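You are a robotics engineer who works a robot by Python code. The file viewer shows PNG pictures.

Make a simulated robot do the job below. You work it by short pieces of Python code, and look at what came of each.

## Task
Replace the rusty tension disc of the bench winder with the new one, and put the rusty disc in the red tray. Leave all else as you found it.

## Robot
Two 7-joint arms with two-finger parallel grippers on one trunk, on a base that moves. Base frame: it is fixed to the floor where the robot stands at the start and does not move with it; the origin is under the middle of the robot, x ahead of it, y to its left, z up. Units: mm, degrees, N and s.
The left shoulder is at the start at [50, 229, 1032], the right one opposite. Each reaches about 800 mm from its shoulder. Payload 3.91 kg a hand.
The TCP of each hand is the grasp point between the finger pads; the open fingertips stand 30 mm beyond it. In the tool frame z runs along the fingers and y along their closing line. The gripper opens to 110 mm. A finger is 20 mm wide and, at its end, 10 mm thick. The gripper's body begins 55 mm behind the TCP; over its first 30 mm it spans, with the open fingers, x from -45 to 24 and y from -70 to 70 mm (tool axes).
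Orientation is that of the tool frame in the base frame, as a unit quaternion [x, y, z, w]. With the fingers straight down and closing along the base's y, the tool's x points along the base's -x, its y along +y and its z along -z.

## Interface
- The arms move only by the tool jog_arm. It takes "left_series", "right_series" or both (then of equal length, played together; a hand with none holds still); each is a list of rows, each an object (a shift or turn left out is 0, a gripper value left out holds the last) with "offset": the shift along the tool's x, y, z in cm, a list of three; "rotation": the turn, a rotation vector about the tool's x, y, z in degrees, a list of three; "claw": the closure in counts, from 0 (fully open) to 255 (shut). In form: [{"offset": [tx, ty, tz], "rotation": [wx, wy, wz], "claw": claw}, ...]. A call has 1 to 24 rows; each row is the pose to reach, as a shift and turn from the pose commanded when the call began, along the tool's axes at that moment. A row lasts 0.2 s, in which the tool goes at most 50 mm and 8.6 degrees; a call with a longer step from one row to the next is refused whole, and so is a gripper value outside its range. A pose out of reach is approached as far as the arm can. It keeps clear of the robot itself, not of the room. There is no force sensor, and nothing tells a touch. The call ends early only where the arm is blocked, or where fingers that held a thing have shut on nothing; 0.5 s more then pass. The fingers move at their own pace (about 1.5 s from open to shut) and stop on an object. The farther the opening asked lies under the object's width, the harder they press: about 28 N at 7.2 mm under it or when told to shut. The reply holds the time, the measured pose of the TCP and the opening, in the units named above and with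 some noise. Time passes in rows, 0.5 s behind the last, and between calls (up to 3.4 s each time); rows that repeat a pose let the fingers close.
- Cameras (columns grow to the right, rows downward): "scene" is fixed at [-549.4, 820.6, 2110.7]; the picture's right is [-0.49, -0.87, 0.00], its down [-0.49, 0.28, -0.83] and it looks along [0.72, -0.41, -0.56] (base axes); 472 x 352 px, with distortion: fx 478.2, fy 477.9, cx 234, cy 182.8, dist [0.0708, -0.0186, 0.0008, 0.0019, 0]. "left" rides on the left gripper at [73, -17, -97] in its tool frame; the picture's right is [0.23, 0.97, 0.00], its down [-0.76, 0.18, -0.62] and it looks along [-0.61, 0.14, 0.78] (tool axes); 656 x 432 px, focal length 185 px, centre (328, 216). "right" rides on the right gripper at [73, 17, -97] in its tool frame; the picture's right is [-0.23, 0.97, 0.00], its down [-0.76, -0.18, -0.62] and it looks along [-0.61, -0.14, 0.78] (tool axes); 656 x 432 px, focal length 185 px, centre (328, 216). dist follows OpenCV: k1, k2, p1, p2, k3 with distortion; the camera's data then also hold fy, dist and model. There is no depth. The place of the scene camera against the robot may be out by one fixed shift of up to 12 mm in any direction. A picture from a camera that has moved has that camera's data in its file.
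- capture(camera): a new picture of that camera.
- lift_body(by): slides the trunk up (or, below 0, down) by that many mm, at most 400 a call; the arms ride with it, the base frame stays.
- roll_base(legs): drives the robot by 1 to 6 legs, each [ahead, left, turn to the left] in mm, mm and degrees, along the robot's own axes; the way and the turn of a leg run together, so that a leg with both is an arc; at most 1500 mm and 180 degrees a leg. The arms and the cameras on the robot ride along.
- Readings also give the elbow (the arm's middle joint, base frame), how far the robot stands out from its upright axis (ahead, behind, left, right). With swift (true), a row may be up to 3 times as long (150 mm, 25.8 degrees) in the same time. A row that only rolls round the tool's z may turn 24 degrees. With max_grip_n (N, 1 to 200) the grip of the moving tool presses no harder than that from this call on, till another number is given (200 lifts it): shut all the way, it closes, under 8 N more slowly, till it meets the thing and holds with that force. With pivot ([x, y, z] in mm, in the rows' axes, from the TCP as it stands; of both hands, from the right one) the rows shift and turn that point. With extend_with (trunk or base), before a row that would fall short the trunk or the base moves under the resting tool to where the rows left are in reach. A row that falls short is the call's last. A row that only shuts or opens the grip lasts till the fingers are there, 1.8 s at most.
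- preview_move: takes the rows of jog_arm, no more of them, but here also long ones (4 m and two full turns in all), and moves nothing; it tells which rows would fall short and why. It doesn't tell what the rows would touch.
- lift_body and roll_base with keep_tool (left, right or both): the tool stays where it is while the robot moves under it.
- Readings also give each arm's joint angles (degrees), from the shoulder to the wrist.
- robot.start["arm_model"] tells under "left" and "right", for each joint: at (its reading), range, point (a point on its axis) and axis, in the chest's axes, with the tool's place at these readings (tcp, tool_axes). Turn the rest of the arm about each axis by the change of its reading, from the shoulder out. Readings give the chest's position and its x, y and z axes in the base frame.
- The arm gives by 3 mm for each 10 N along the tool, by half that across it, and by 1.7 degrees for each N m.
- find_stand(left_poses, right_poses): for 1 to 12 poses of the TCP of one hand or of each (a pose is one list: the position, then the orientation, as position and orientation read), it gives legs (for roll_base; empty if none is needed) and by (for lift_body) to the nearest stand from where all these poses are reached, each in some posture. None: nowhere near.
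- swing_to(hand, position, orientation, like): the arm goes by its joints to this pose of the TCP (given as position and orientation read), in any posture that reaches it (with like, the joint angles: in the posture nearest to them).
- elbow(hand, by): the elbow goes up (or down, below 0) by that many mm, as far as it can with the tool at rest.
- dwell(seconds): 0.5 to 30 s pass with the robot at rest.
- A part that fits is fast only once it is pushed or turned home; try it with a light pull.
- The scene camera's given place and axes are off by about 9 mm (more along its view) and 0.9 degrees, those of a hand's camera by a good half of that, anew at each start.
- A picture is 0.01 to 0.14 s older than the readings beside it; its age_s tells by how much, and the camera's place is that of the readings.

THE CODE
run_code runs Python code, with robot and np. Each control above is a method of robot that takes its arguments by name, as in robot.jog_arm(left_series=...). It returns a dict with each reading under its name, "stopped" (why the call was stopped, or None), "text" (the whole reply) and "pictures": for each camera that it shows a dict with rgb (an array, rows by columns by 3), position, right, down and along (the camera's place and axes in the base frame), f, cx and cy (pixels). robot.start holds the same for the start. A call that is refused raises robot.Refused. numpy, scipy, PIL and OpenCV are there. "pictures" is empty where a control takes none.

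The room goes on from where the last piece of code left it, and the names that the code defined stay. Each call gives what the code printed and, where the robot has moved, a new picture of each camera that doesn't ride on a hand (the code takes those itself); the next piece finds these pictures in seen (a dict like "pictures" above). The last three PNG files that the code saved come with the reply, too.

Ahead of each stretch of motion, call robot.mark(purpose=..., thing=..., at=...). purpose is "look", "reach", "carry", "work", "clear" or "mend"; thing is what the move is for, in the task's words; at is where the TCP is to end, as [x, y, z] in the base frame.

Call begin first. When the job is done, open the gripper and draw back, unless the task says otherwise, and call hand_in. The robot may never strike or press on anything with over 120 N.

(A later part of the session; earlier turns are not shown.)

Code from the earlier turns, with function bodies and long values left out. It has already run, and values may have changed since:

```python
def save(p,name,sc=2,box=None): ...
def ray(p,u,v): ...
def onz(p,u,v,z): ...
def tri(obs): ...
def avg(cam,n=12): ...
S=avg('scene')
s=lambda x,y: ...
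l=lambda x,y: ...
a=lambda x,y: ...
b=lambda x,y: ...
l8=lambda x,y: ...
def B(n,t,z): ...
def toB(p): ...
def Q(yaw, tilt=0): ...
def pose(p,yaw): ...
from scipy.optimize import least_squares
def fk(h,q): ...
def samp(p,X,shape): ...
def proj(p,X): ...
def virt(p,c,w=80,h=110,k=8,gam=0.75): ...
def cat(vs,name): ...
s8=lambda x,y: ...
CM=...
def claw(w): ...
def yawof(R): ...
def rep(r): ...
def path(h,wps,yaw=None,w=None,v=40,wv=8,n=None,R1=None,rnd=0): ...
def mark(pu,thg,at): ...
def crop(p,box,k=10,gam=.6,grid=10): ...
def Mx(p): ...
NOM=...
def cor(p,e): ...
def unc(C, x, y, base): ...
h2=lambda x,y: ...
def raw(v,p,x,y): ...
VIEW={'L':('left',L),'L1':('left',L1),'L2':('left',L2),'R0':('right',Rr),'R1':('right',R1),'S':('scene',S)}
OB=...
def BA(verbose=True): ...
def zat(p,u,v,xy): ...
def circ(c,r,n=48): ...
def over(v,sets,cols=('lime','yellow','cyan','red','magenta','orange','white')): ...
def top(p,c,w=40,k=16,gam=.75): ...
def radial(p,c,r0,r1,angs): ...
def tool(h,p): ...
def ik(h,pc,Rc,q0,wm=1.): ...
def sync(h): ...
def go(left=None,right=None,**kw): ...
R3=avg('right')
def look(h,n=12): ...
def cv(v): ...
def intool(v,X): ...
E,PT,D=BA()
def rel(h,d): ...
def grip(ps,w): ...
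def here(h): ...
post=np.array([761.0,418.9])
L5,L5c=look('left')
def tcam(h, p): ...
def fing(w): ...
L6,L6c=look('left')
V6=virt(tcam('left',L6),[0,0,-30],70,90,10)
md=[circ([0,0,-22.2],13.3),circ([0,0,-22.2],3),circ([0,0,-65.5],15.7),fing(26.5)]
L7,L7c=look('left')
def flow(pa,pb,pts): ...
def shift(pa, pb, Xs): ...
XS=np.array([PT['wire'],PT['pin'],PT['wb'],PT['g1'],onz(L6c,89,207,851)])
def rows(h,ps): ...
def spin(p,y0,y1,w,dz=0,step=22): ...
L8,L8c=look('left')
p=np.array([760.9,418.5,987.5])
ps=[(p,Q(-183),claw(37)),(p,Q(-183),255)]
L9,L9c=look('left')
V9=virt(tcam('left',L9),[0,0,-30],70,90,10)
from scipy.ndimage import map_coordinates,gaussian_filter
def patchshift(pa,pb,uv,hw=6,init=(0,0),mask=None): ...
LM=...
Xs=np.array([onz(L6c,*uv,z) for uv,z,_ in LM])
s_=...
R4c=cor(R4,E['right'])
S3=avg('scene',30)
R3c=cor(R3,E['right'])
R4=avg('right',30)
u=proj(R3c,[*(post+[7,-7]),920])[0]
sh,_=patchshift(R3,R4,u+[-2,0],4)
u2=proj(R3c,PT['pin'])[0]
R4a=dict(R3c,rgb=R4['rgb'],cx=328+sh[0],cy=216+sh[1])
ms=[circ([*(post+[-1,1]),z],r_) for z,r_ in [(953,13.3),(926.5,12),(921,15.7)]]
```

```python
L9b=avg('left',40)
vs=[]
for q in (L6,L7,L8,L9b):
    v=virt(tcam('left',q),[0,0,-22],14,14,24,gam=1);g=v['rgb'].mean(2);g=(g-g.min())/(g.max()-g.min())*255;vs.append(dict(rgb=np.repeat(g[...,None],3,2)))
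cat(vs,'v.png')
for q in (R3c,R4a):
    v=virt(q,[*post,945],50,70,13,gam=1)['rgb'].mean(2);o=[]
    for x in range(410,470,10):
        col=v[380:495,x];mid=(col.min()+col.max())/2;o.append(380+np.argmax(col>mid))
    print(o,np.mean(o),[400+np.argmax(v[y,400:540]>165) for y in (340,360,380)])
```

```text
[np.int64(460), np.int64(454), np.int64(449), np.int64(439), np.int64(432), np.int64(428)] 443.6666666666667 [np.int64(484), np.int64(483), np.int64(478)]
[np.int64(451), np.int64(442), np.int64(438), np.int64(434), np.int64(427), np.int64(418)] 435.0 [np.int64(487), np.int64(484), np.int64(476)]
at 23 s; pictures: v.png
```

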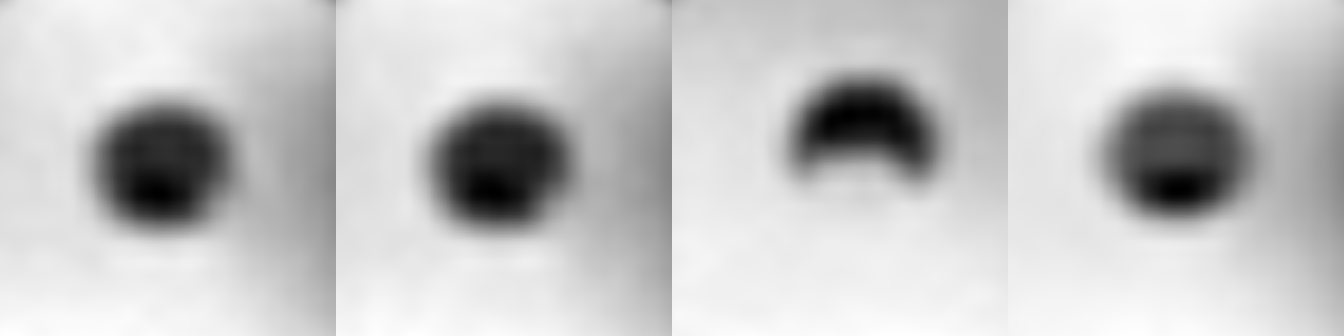

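```python
def meas(pb,init=None):
    ref=L9;refc=L9fit
    uv0=proj(refc,Xs);q0=flow(ref,pb,uv0)
    sh=[patchshift(ref,pb,uv,lm[2],init=np.clip(qq-uv,-6,6)) for uv,lm,qq in zip(uv0,LM,q0)]
    q=uv0+np.array([x[0] for x in sh])
    s_=least_squares(lambda e:(proj(cor(refc,e),Xs)-q).ravel(),np.zeros(6),loss='soft_l1',f_scale=.1);pc=cor(refc,s_.x)
    un=np.array(h2(655,392))+[-.16,.72];ns=patchshift(ref,pb,h2(655,409),7)
    print('cam',pc['position']-refc['position'],'res',np.abs(s_.fun).max(),'nut',zat(pc,*(un+ns[0]),np.array([761.35,419.2])),'(was 966.42 at 450 deg)')
L9fit=dict(cor(L6c,s_.x),rgb=L9['rgb'])
turned=450
def unscrew(z,dz):
    global turned
    p=np.array([760.9,418.5,z])
    go(left=[(p,Q(117),255),(p,Q(117),claw(36))]+spin(p,117,-183,36)+[(p,Q(-183),255)])
    go(left=spin(p,-183,117,0,dz=dz));turned+=300
    q,_=look('left');meas(q);cat([over(V9,md),over(virt(tcam('left',q),[0,0,-30],70,90,10),md)],'v.png');return q
L10=unscrew(988.5,2.5)
```

```text
t 27.1 stopped: None chest [376.7, 164.8, 1033.8]
  left [760.2, 418.6, 988.0] cmd [760.9 418.5 988.5] yaw 176.8 z [-0.11  0.12] w 26.4 q [-55.3, 142.5, 71.7, 101.5, 117.1, -88.9, -137.9] elb [536.8, 619.7, 1176.9]
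  right [647.6, 262.0, 1075.4] cmd [ 647.63  263.29 1076.94] yaw 14.0 z [0. 0.] w 110.0 q [106.6, 3.9, -60.9, 100.5, -66.0, 115.1, -73.7] elb [767.2, 19.7, 1132.5]
left joints allow a turn about the tool's z of: [30.0, -310.0]
t 30.5 stopped: None chest [377.6, 164.6, 1033.4]
  left [760.6, 417.2, 988.0] cmd [760.9 418.5 991. ] yaw 117.4 z [-0.32 -0.08] w 26.4 q [-44.3, 146.7, 57.1, 101.4, 125.9, -80.5, 157.2] elb [521.4, 597.2, 1214.9]
  right [648.0, 261.6, 1075.5] cmd [ 647.63  263.29 1076.94] yaw 14.0 z [0. 0.] w 110.0 q [106.7, 3.9, -60.8, 100.4, -65.9, 115.1, -73.7] elb [767.1, 20.5, 1133.2]
left joints allow a turn about the tool's z of: [330.0, -10.0]
left tool by camera [761.42 416.78 989.05]
cam [ 0.4  -0.31  1.94] res 0.29062846483171256 nut [761.27 419.13 967.31] (was 966.42 at 450 deg)
at 30 s; pictures: scene, v.png
```

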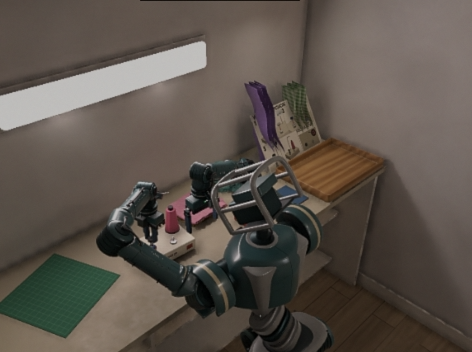

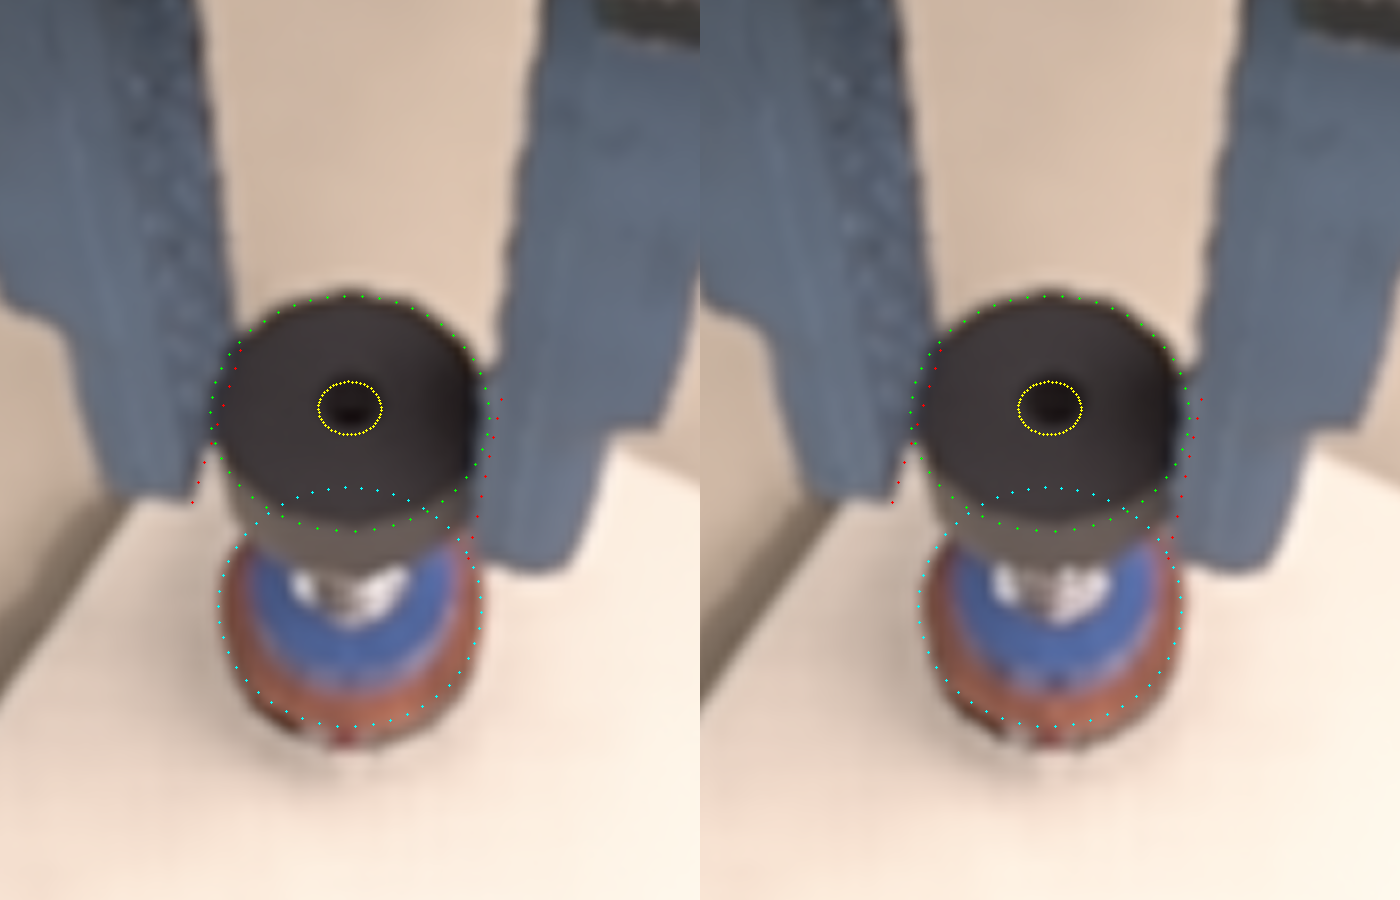

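```python
L11=unscrew(989.2,4)
```

```text
t 34.9 stopped: None chest [377.4, 165.0, 1033.4]
  left [760.5, 419.1, 988.7] cmd [760.9 418.5 989.2] yaw 176.8 z [0.12 0.23] w 26.4 q [-55.2, 142.4, 71.7, 101.7, 117.0, -88.9, -137.8] elb [536.3, 619.4, 1174.1]
  right [647.7, 262.1, 1075.4] cmd [ 647.63  263.29 1076.94] yaw 14.0 z [0. 0.] w 110.0 q [106.6, 3.9, -60.8, 100.5, -65.9, 115.1, -73.7] elb [767.8, 22.3, 1131.6]
left joints allow a turn about the tool's z of: [30.0, -310.0]
t 38.3 stopped: None chest [377.9, 165.4, 1033.1]
  left [759.9, 419.3, 988.3] cmd [760.9 418.5 993.2] yaw 117.2 z [-0.04  0.16] w 26.4 q [-44.3, 146.7, 57.2, 101.5, 125.8, -80.6, 157.2] elb [522.5, 597.9, 1217.4]
  right [648.3, 262.4, 1075.3] cmd [ 647.63  263.29 1076.94] yaw 14.0 z [-0.11 -0.01] w 110.0 q [106.7, 3.9, -60.8, 100.4, -65.9, 115.1, -73.7] elb [767.8, 22.3, 1131.6]
left joints allow a turn about the tool's z of: [330.0, -10.0]
left tool by camera [761.34 417.52 989.09]
cam [0.22 0.27 2.08] res 0.23157731271780335 nut [761.31 419.17 968.47] (was 966.42 at 450 deg)
at 38 s; pictures: scene, v.png
```

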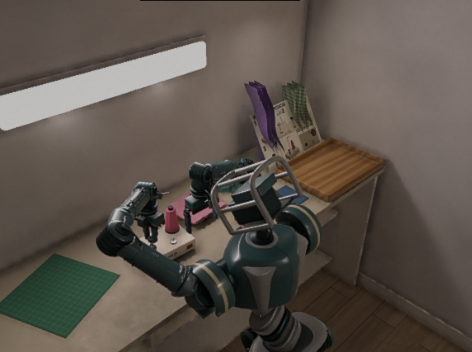

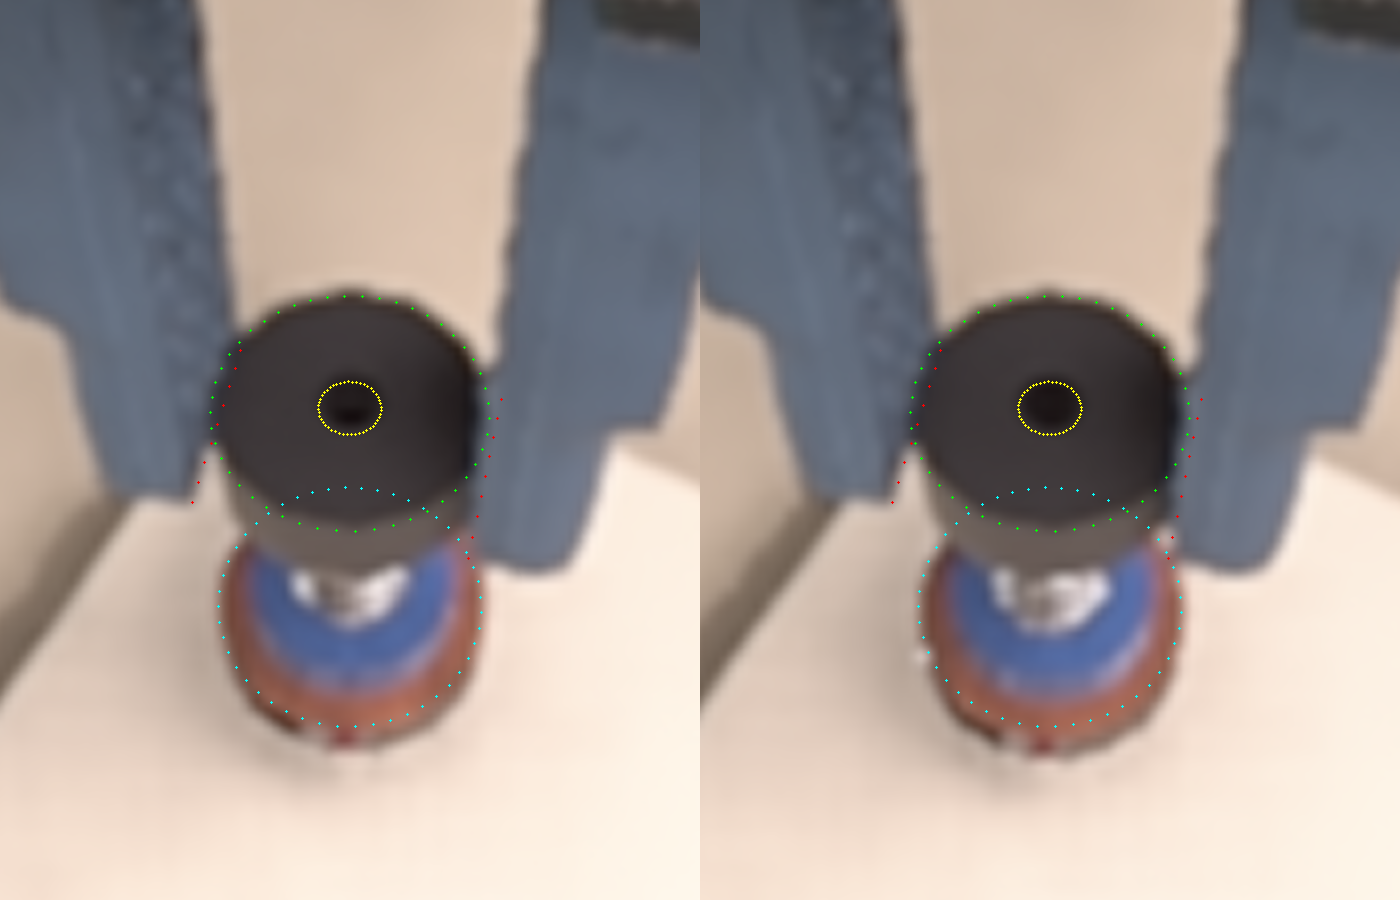

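```python
L12=unscrew(990.0,4)
```

```text
t 42.8 stopped: None chest [378.1, 164.8, 1034.6]
  left [760.2, 419.5, 988.9] cmd [760.9 418.5 990. ] yaw 177.0 z [0.01 0.23] w 26.4 q [-55.6, 142.5, 72.1, 101.4, 116.9, -89.2, -137.6] elb [539.5, 618.0, 1173.9]
  right [647.8, 262.0, 1075.4] cmd [ 647.63  263.29 1076.94] yaw 14.0 z [0. 0.] w 110.0 q [106.6, 4.0, -60.9, 100.6, -66.0, 115.0, -73.6] elb [768.3, 21.6, 1133.3]
left joints allow a turn about the tool's z of: [30.0, -310.0]
t 46.2 stopped: None chest [376.6, 164.2, 1033.2]
  left [760.5, 416.7, 989.5] cmd [760.9 418.5 994. ] yaw 117.2 z [-0.16 -0.04] w 26.4 q [-44.6, 146.7, 57.5, 101.3, 125.7, -80.7, 157.2] elb [520.0, 597.9, 1218.4]
  right [647.9, 262.0, 1075.4] cmd [ 647.63  263.29 1076.94] yaw 14.0 z [0. 0.] w 110.0 q [106.6, 3.9, -60.8, 100.5, -65.9, 115.1, -73.7] elb [769.1, 23.7, 1130.8]
left joints allow a turn about the tool's z of: [330.0, -10.0]
left tool by camera [762.15 418.85 988.53]
cam [ 0.95 -0.46  2.38] res 0.26159441963301333 nut [761.28 419.14 968.93] (was 966.42 at 450 deg)
at 46 s; pictures: scene, v.png
```

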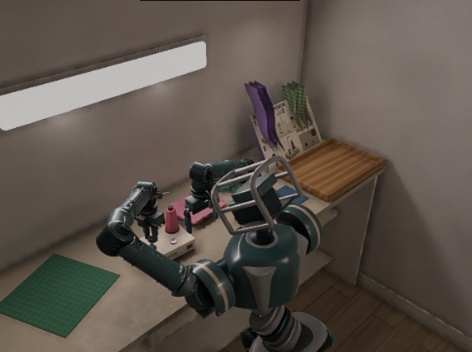

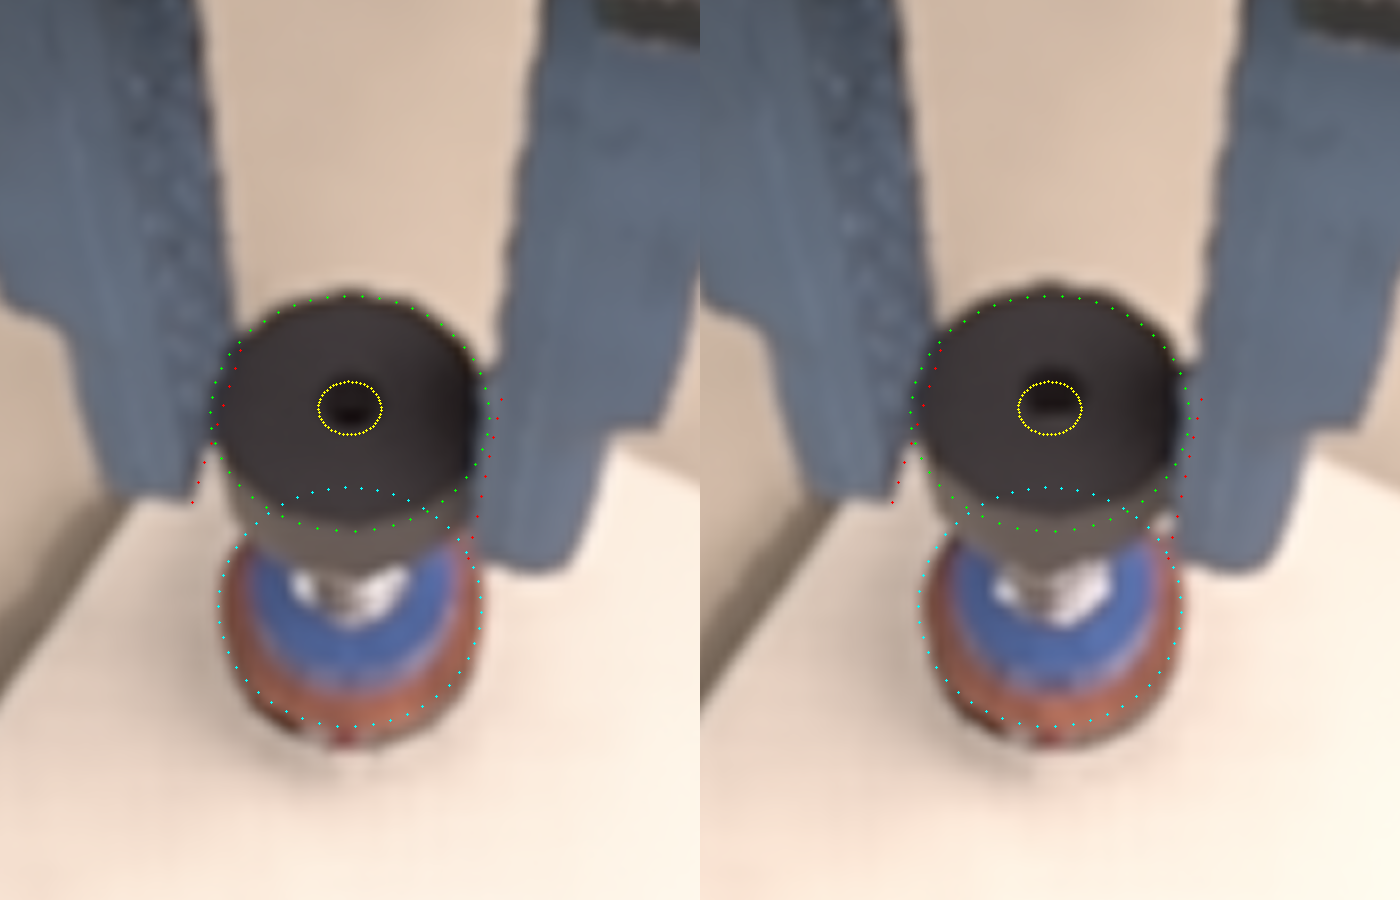

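```python
R5=avg('right',20)
def rview(q):
    sh,_=patchshift(R3,q,u+[-2,0],4);return dict(R3c,rgb=q['rgb'],cx=328+sh[0],cy=216+sh[1])
cat([over(virt(q,[*post,945],40,70,12),ms) for q in (R3c,R4a,rview(R5))],'w.png')
vs=[]
for q in (L6,L9,L10,L11,L12):
    v=virt(tcam('left',q),[0,0,-22],12,14,24,gam=1);g=v['rgb'].mean(2);g=(g-g.min())/(g.max()-g.min())*255;vs.append(dict(rgb=np.repeat(g[...,None],3,2)))
cat(vs,'v.png')
```

```text
at 46 s; pictures: w.png, v.png
```

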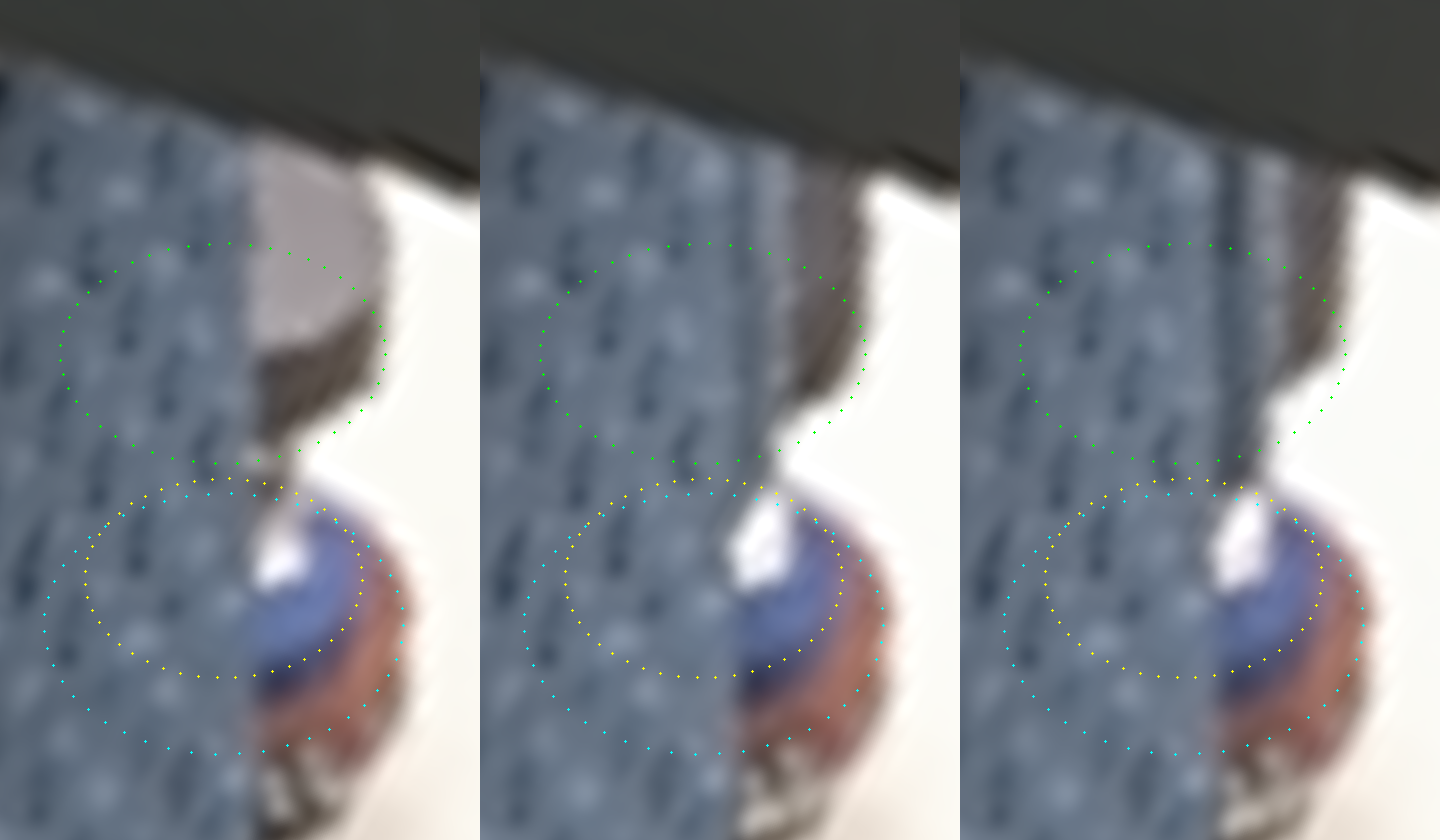

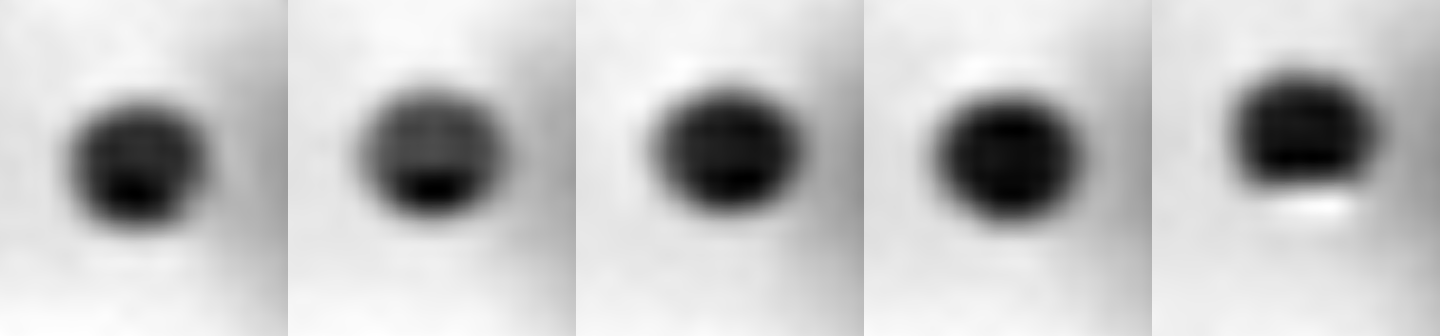

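```python
L13=unscrew(990.8,5)
R6=avg('right',10);cat([over(virt(q,[*post,945],40,70,12),ms) for q in (R3c,rview(R5),rview(R6))],'w.png')
```

```text
t 50.7 stopped: None chest [376.4, 164.2, 1032.7]
  left [760.5, 419.0, 989.1] cmd [760.9 418.5 990.8] yaw 176.9 z [0.01 0.23] w 26.4 q [-55.1, 142.5, 71.9, 101.4, 117.2, -89.2, -137.9] elb [535.9, 620.5, 1174.6]
  right [647.7, 262.0, 1075.5] cmd [ 647.63  263.29 1076.94] yaw 14.0 z [0. 0.] w 110.0 q [106.7, 3.9, -60.8, 100.4, -65.9, 115.1, -73.7] elb [769.0, 22.0, 1129.9]
left joints allow a turn about the tool's z of: [30.0, -310.0]
t 54.2 stopped: None chest [376.5, 164.1, 1032.8]
  left [758.6, 419.2, 994.7] cmd [760.9 418.5 995.8] yaw 117.2 z [ 0. -0.] w 26.4 q [-43.6, 146.6, 57.2, 101.1, 126.3, -81.0, 156.8] elb [519.6, 596.1, 1219.9]
  right [647.8, 261.9, 1075.5] cmd [ 647.63  263.29 1076.94] yaw 14.0 z [0. 0.] w 110.0 q [106.7, 3.9, -60.8, 100.4, -65.9, 115.1, -73.7] elb [769.0, 22.0, 1129.9]
left joints allow a turn about the tool's z of: [330.0, -10.0]
left tool by camera [761.54 418.6  997.02]
cam [-0.17 -0.01  8.94] res 0.3890679447518437 nut [761.43 419.26 976.12] (was 966.42 at 450 deg)
at 54 s; pictures: scene, v.png, w.png
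```

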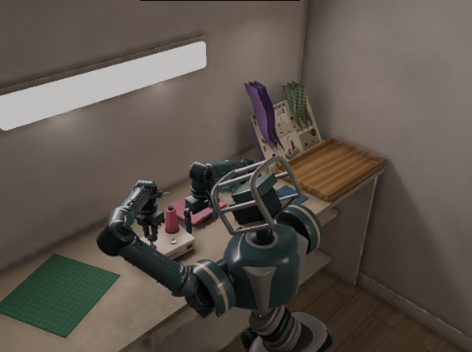

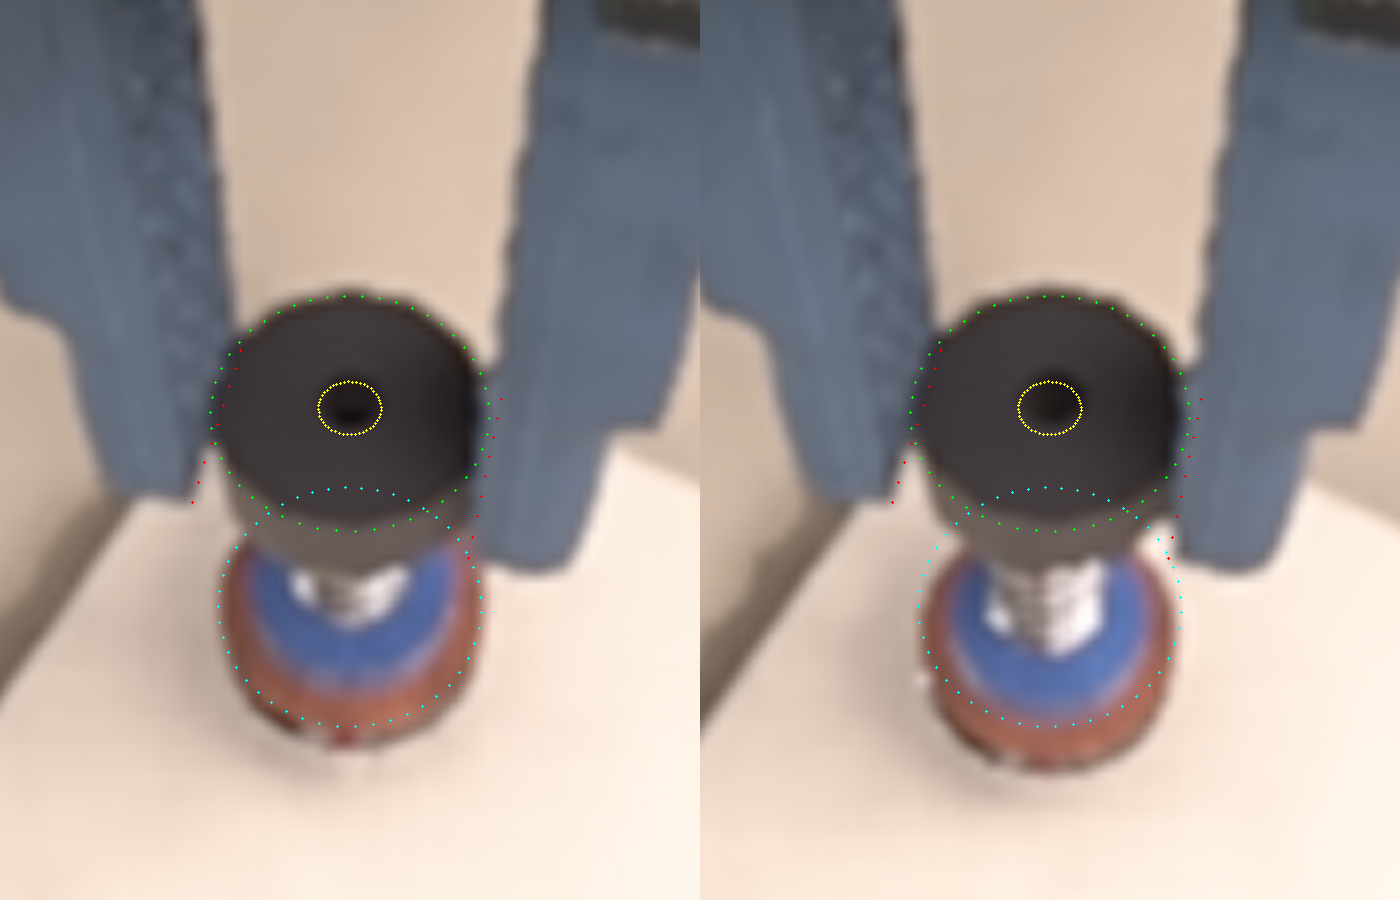

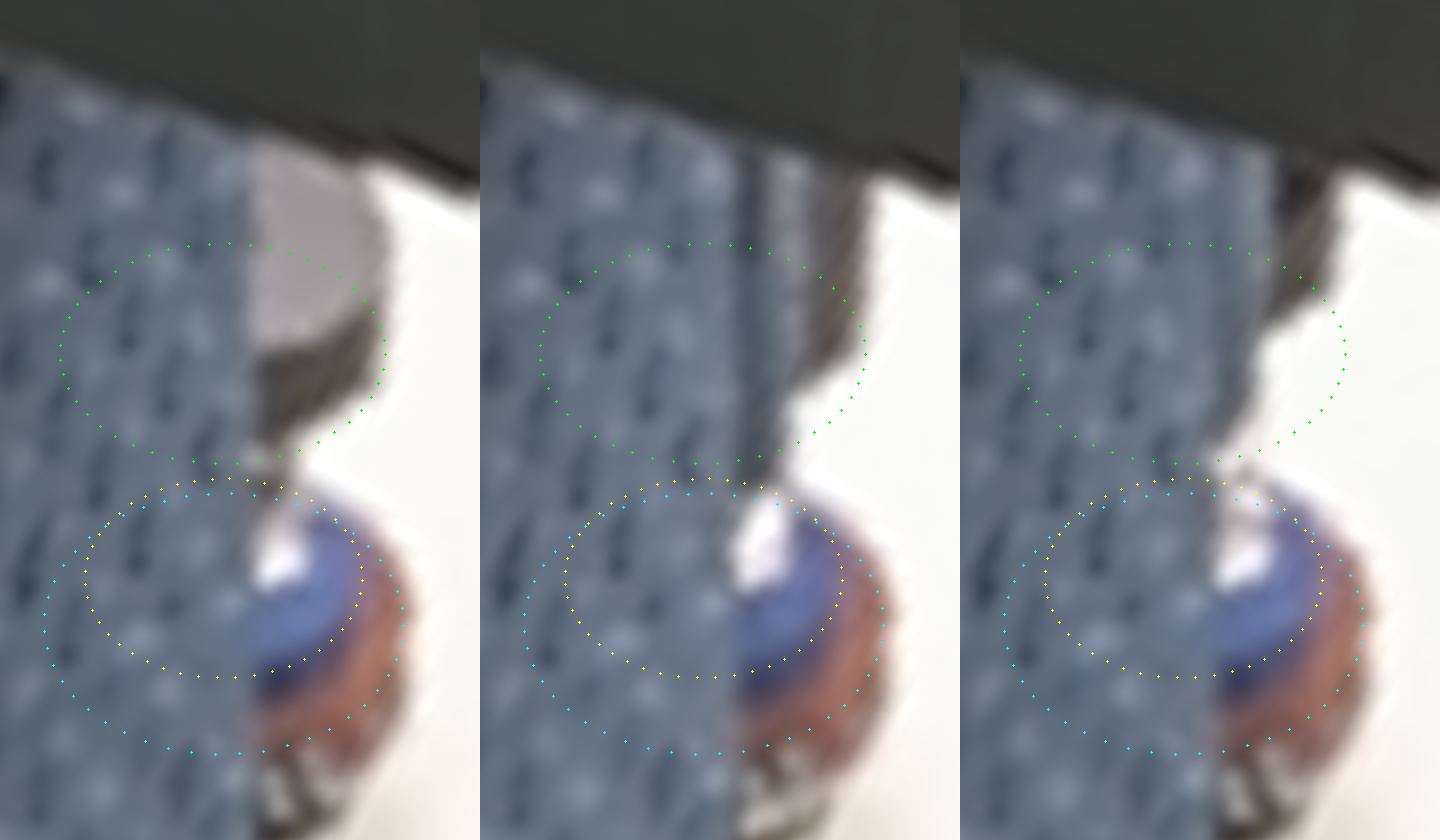

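```python
def camat(h,p,yaw):
    c=cor(dict(NOM[h]),E[h]);R=Q(yaw)
    return dict(position=np.array(p)+R.apply(c['position']),right=R.apply(c['right']),down=R.apply(c['down']),along=R.apply(c['along']),f=184.6,cx=328,cy=216)
NS=B(775,330,880)
for y in (15,21,27,33): print(y,proj(camat('left',NS,y),[[*post,z] for z in(910,935,960)]).round().tolist())
```

```text
15 [[144.0, 282.0], [111.0, 320.0], [64.0, 374.0]]
21 [[126.0, 270.0], [87.0, 309.0], [29.0, 367.0]]
27 [[107.0, 257.0], [60.0, 296.0], [-11.0, 357.0]]
33 [[87.0, 241.0], [32.0, 281.0], [-58.0, 345.0]]
at 54 s; pictures: none, as the robot has not moved
```

```python
mark('carry','thumb nut of the bench winder',NS)
p=CM['left']['p']
up=path('left',[p+[0,0,12]],n=2)
sv=dict(CM['left']);CM['left']=dict(sv,p=up[-1][0])
ps=up+path('left',[[*p[:2],1016],[*NS[:2],1005],NS+[0,0,10]],yaw=21,rnd=45,v=22,wv=7.5)
CM['left']=sv
r=go(left=ps)
L14,L14c=look('left');save(L14,'l.png')
V14=virt(L14c,[*post,935],70,80,11)
cat([V14,virt(tcam('left',L14),[0,0,-30],60,80,11)],'v.png')
```

```text
t 57.8 stopped: None chest [376.4, 164.1, 1033.7]
  left [666.7, 516.4, 889.8] cmd [666.79 514.7  890.  ] yaw 21.2 z [-0.13  0.09] w 26.4 q [-49.4, 117.0, 52.0, 123.8, 104.0, -80.2, 60.8] elb [429.4, 689.7, 1124.5]
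  right [647.7, 262.0, 1075.4] cmd [ 647.63  263.29 1076.94] yaw 14.0 z [0. 0.] w 110.0 q [106.6, 4.0, -60.9, 100.6, -66.0, 115.0, -73.6] elb [769.8, 24.1, 1132.4]
left joints allow a turn about the tool's z of: [230.0, -110.0]
left tool by camera [667.   515.34 890.56]
at 58 s; pictures: scene, l.png, v.png
```

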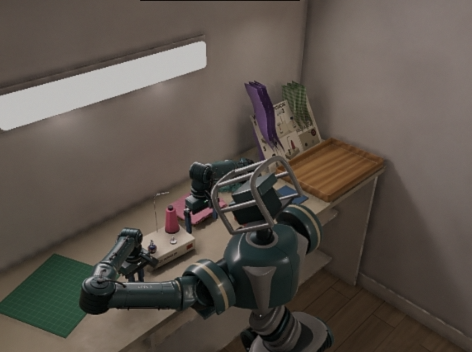

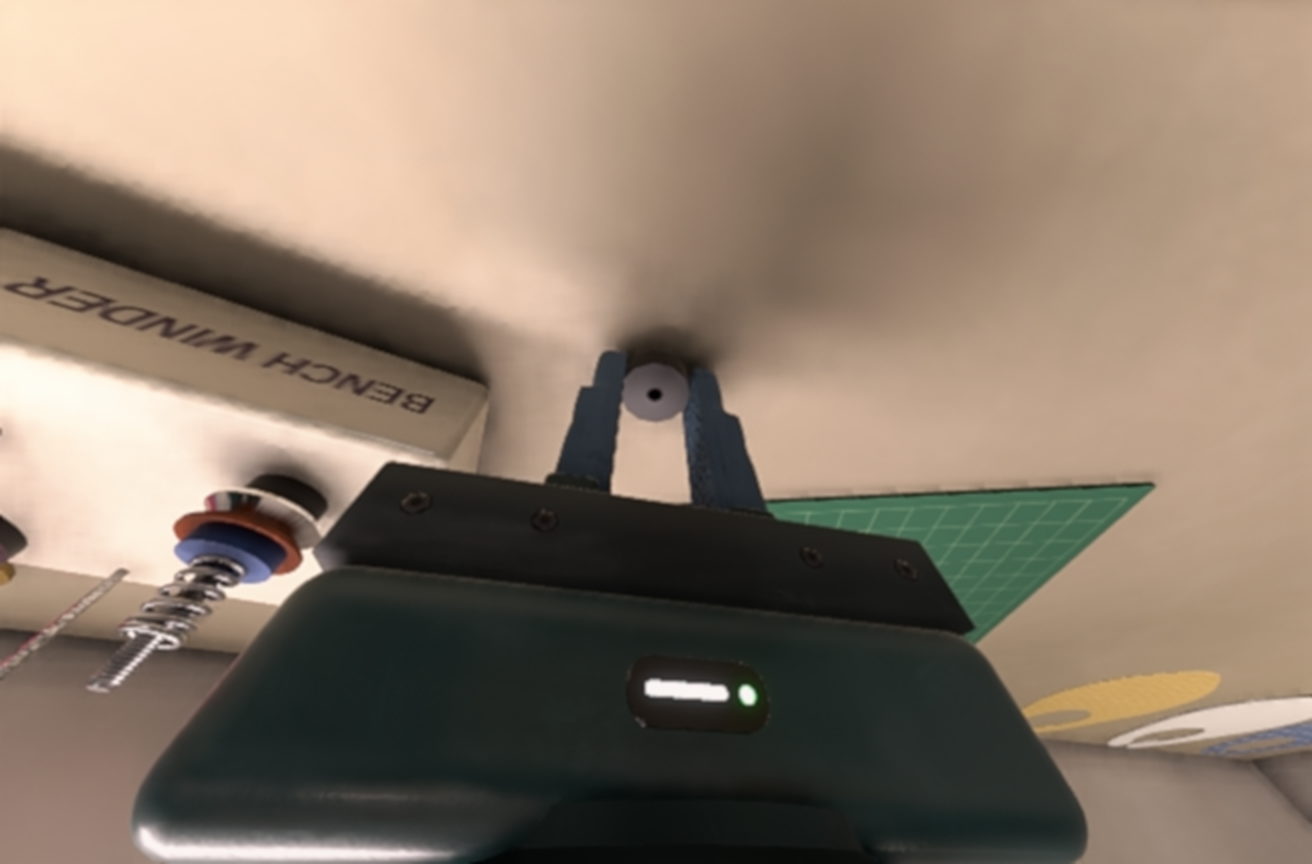

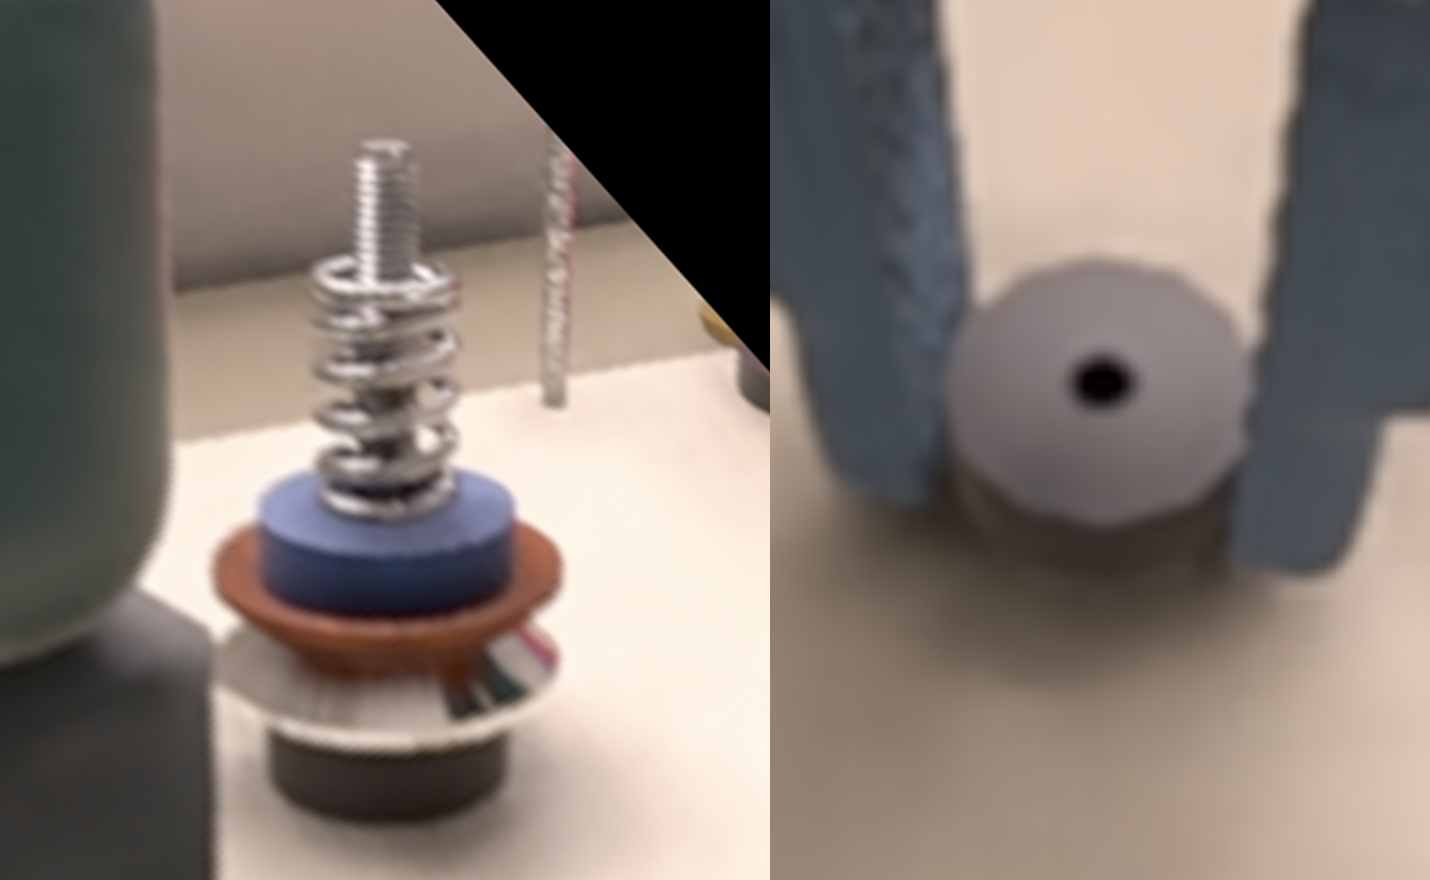

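```python
VIEW.update(L6=('left',L6),L14=('left',L14))
OB['wire']['L14']=raw(V14,L14c,553,405);OB['wire']['L6']=h2(550,37)
OB['pin']['L6']=h2(795,149);OB['wb']['L6']=h2(447,315);OB['g1']['L6']=h2(558,425)
OB['rust']['L14']=raw(V14,L14c,388,566);OB['g2']['L14']=h2(1156,484)
OB['wbot']={'L14':h2(487,385),'L3':h2(608,255),'L2':h2(524,229),'L1':h2(217,217)}
E,PT,D=BA()
L14c2=cv('L14');post=PT['rust'][:2].copy()
def h14(x,y): return zat(L14c2,*raw(V14,L14c,x,y),post)
for n_,xy in dict(tip=(385,148),springtop=(386,272),felt=(387,506),rust=(388,566),low=(387,660),boss=(388,765)).items(): print(n_,h14(*xy))
R7=avg('right');R7c=cor(R7,E['right']);S4=cor(avg('scene',20),E['scene'])
c_=[667,515.5,866]
cat([over(virt(q,c_,70,70,9),[circ([667,515.5,869],13.3),circ([667,515.5,859],13.3)]) for q in (R7c,S4)],'v.png')
```

```text
{'left': array([ 0.58, -0.38, -6.28, -0.18,  0.05,  0.16]), 'right': array([ 3.15,  2.42,  5.97, -1.  ,  0.03, -0.17]), 'scene': array([-0.38,  2.18, -4.46,  0.08,  0.15, -0.47])} [-0.75  0.55  0.03] sd [0.42 0.58 1.05 0.18 0.13 0.11 0.41 0.66 0.97 0.22 0.13 0.11]
{'g1': array([753.4 , 550.91, 850.34]), 'g2': array([570.69, 786.76, 850.75]), 'g3': array([805.34, 966.18, 853.38]), 'wf': array([715.92, 460.37, 896.41]), 'wb': array([847.77, 484.39, 899.2 ]), 'wire': array([857.52, 361.2 , 901.88]), 'rust': array([760.5 , 419.14, 922.  ]), 'pin': array([772.6 , 329.26, 927.88]), 'm1': array([ 758.96, -149.16,  857.05]), 'm3': array([ 939.21, -309.5 ,  858.36]), 'new': array([ 836.32, -184.48,  874.12]), 'nut': array([760.57, 419.17, 965.06]), 'wbot': array([713.48, 457.9 , 854.56])}
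{'L': array([ 0.04,  0.13, -0.11, -0.02,  0.01, -0.03]), 'L1': array([ 0.11, -0.06, -0.87,  0.01, -0.04, -0.07]), 'L2': array([-0.4 , -0.08, -0.71, -0.01,  0.02,  0.05]), 'R0': array([ 0.14, -0.04, -0.16,  0.  ,  0.05, -0.01]), 'R1': array([ 0.29,  0.11, -0.16, -0.01, -0.05,  0.01]), 'L3': array([ 0.3 ,  0.19, -0.18,  0.01,  0.01, -0.02]), 'L4': array([ 0.16, -0.05, -0.01,  0.  ,  0.01,  0.  ]), 'R3': array([-0.06, -0.05,  0.74, -0.01, -0.01,  0.06]), 'L6': array([ 0.4 , -0.28,  0.55,  0.  ,  0.04,  0.01]), 'L14': array([-0.56,  0.15,  1.12, -0.  , -0.03,  0.03])}
[(('wbot', 'L3'), array([ 0.4, -1. ])), (('wbot', 'L1'), array([0.8, 0.4])), (('left', 56.3, -1, 1), array([0.7, 0.1]))]
tip [760.56 419.31 960.93]
springtop [760.54 419.24 950.02]
felt [760.51 419.16 928.12]
rust [760.48 419.08 922.21]
low [760.51 419.17 912.68]
boss [760.48 419.08 901.64]
at 58 s; pictures: v.png
```

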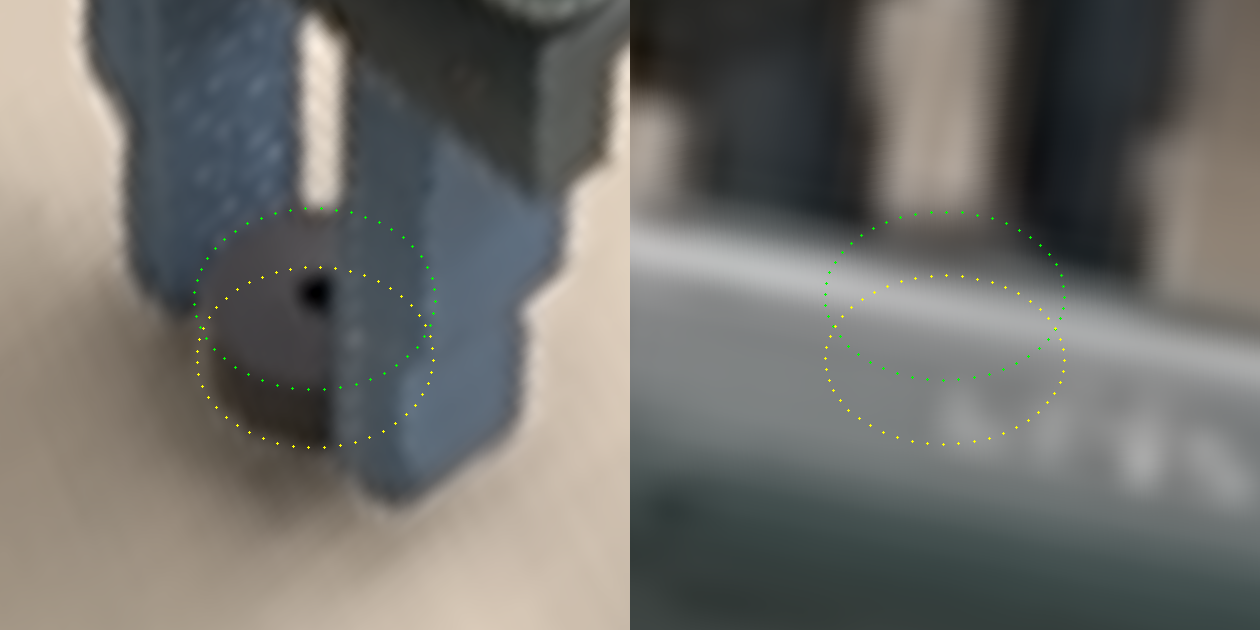

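```python
r=go(left=path('left',[NS+[0,0,0.0]],n=4))
L15,L15c=look('left')
V15=virt(L15c,[*post,935],70,80,11)
cat([virt(tcam('left',q),[0,0,-30],60,70,11) for q in (L14,L15)],'v.png')
XS2=np.array([[*post,948],[*post,920],PT['wbot'],PT['g2'],PT['wire']]);print(shift(L14c2,L15,XS2))
```

```text
t 58.8 stopped: None chest [375.7, 163.7, 1034.0]
  left [666.1, 515.9, 884.8] cmd [666.79 514.7  880.  ] yaw 21.1 z [0.09 0.13] w 26.4 q [-49.8, 117.1, 51.7, 124.1, 103.4, -79.5, 61.1] elb [423.8, 692.3, 1123.5]
  right [647.9, 261.8, 1076.9] cmd [ 647.63  263.29 1076.94] yaw 14.0 z [0.11 0.01] w 110.0 q [106.5, 4.0, -60.9, 100.6, -66.0, 115.0, -73.6] elb [769.8, 24.1, 1132.4]
left joints allow a turn about the tool's z of: [230.0, -110.0]
left tool by camera [666.01 515.6  885.19]
(array([-0.36, -1.42, -3.57]), np.float64(0.7908657533262158))
at 59 s; pictures: scene, v.png
```

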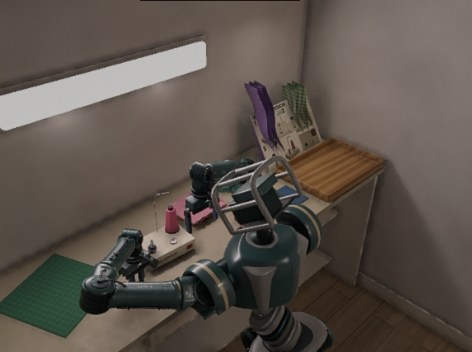

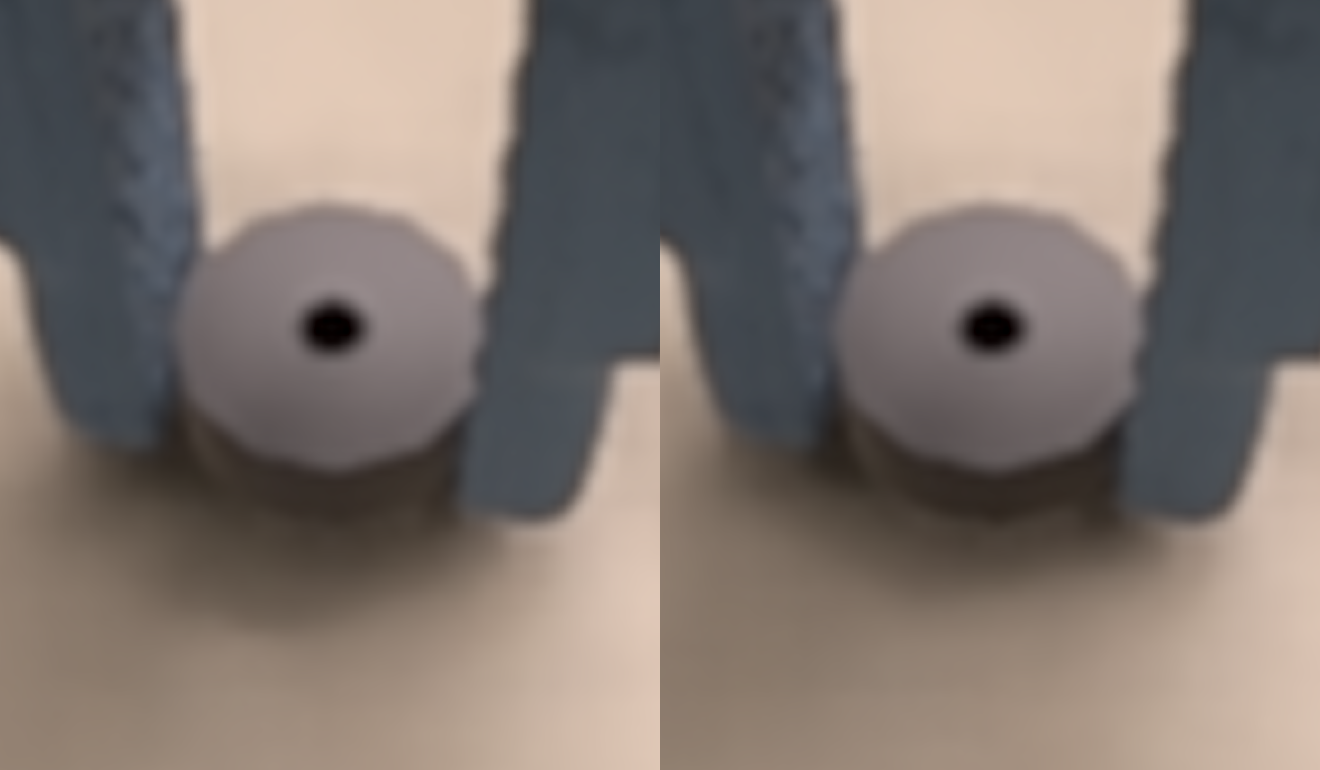

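```python
def seq(h,*steps):
    sv=dict(CM[h]);out=[]
    for f in steps:
        ps=f();out+=ps;CM[h]=dict(p=ps[-1][0],R=ps[-1][1],c=ps[-1][2])
    CM[h]=sv;return out
NUTP=NS+[0,0,4.5]
mark('clear','thumb nut of the bench winder',NS+[0,0,25])
r=go(left=seq('left',lambda:grip(path('left',[NS+[0,0,4]],n=1),38),lambda:path('left',[NS+[0,0,25]],n=2)))
L16,L16c=look('left',6)
mark('reach','spring of the bench winder',[*post,967])
PL=np.array([760.9,418.5])
r=go(left=path('left',[[*NS[:2],995],[*PL,1022],[*PL,998]],rnd=50,v=35,w=32))
L17,L17c=look('left')
ms2=[circ([0,0,961-998],2.7),circ([0,0,950-998],6),circ([0,0,928-998],11.7),circ([0,0,922-998],15.8)]
cat([virt(tcam('left',L16),[0,0,-40],60,80,11),over(virt(tcam('left',L17),[0,0,-45],60,80,11),ms2)],'v.png')
```

```text
t 60.2 stopped: None chest [377.1, 164.0, 1034.5]
  left [666.9, 516.0, 903.6] cmd [666.79 514.7  905.  ] yaw 21.1 z [0.11 0.02] w 38.1 q [-47.0, 117.1, 52.5, 123.7, 106.1, -81.9, 60.5] elb [423.6, 689.6, 1131.0]
  right [647.6, 261.3, 1076.8] cmd [ 647.63  263.29 1076.94] yaw 14.0 z [0. 0.] w 110.0 q [106.6, 4.0, -60.9, 100.6, -66.0, 115.0, -73.6] elb [769.8, 24.1, 1132.4]
left joints allow a turn about the tool's z of: [230.0, -110.0]
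left tool by camera [667.45 515.56 904.27]
t 62.3 stopped: None chest [377.1, 164.0, 1031.0]
  left [762.6, 418.9, 996.2] cmd [760.9 418.5 998. ] yaw 21.1 z [0.09 0.13] w 32.1 q [-47.8, 145.2, 62.9, 100.4, 122.8, -84.7, 62.7] elb [527.3, 607.4, 1206.1]
  right [647.6, 261.2, 1076.9] cmd [ 647.63  263.29 1076.94] yaw 14.0 z [0. 0.] w 110.0 q [106.7, 3.9, -60.8, 100.4, -65.9, 115.1, -73.7] elb [769.5, 23.8, 1131.5]
left joints allow a turn about the tool's z of: [240.0, -110.0]
left tool by camera [762.66 418.18 997.13]
at 62 s; pictures: scene, v.png
```

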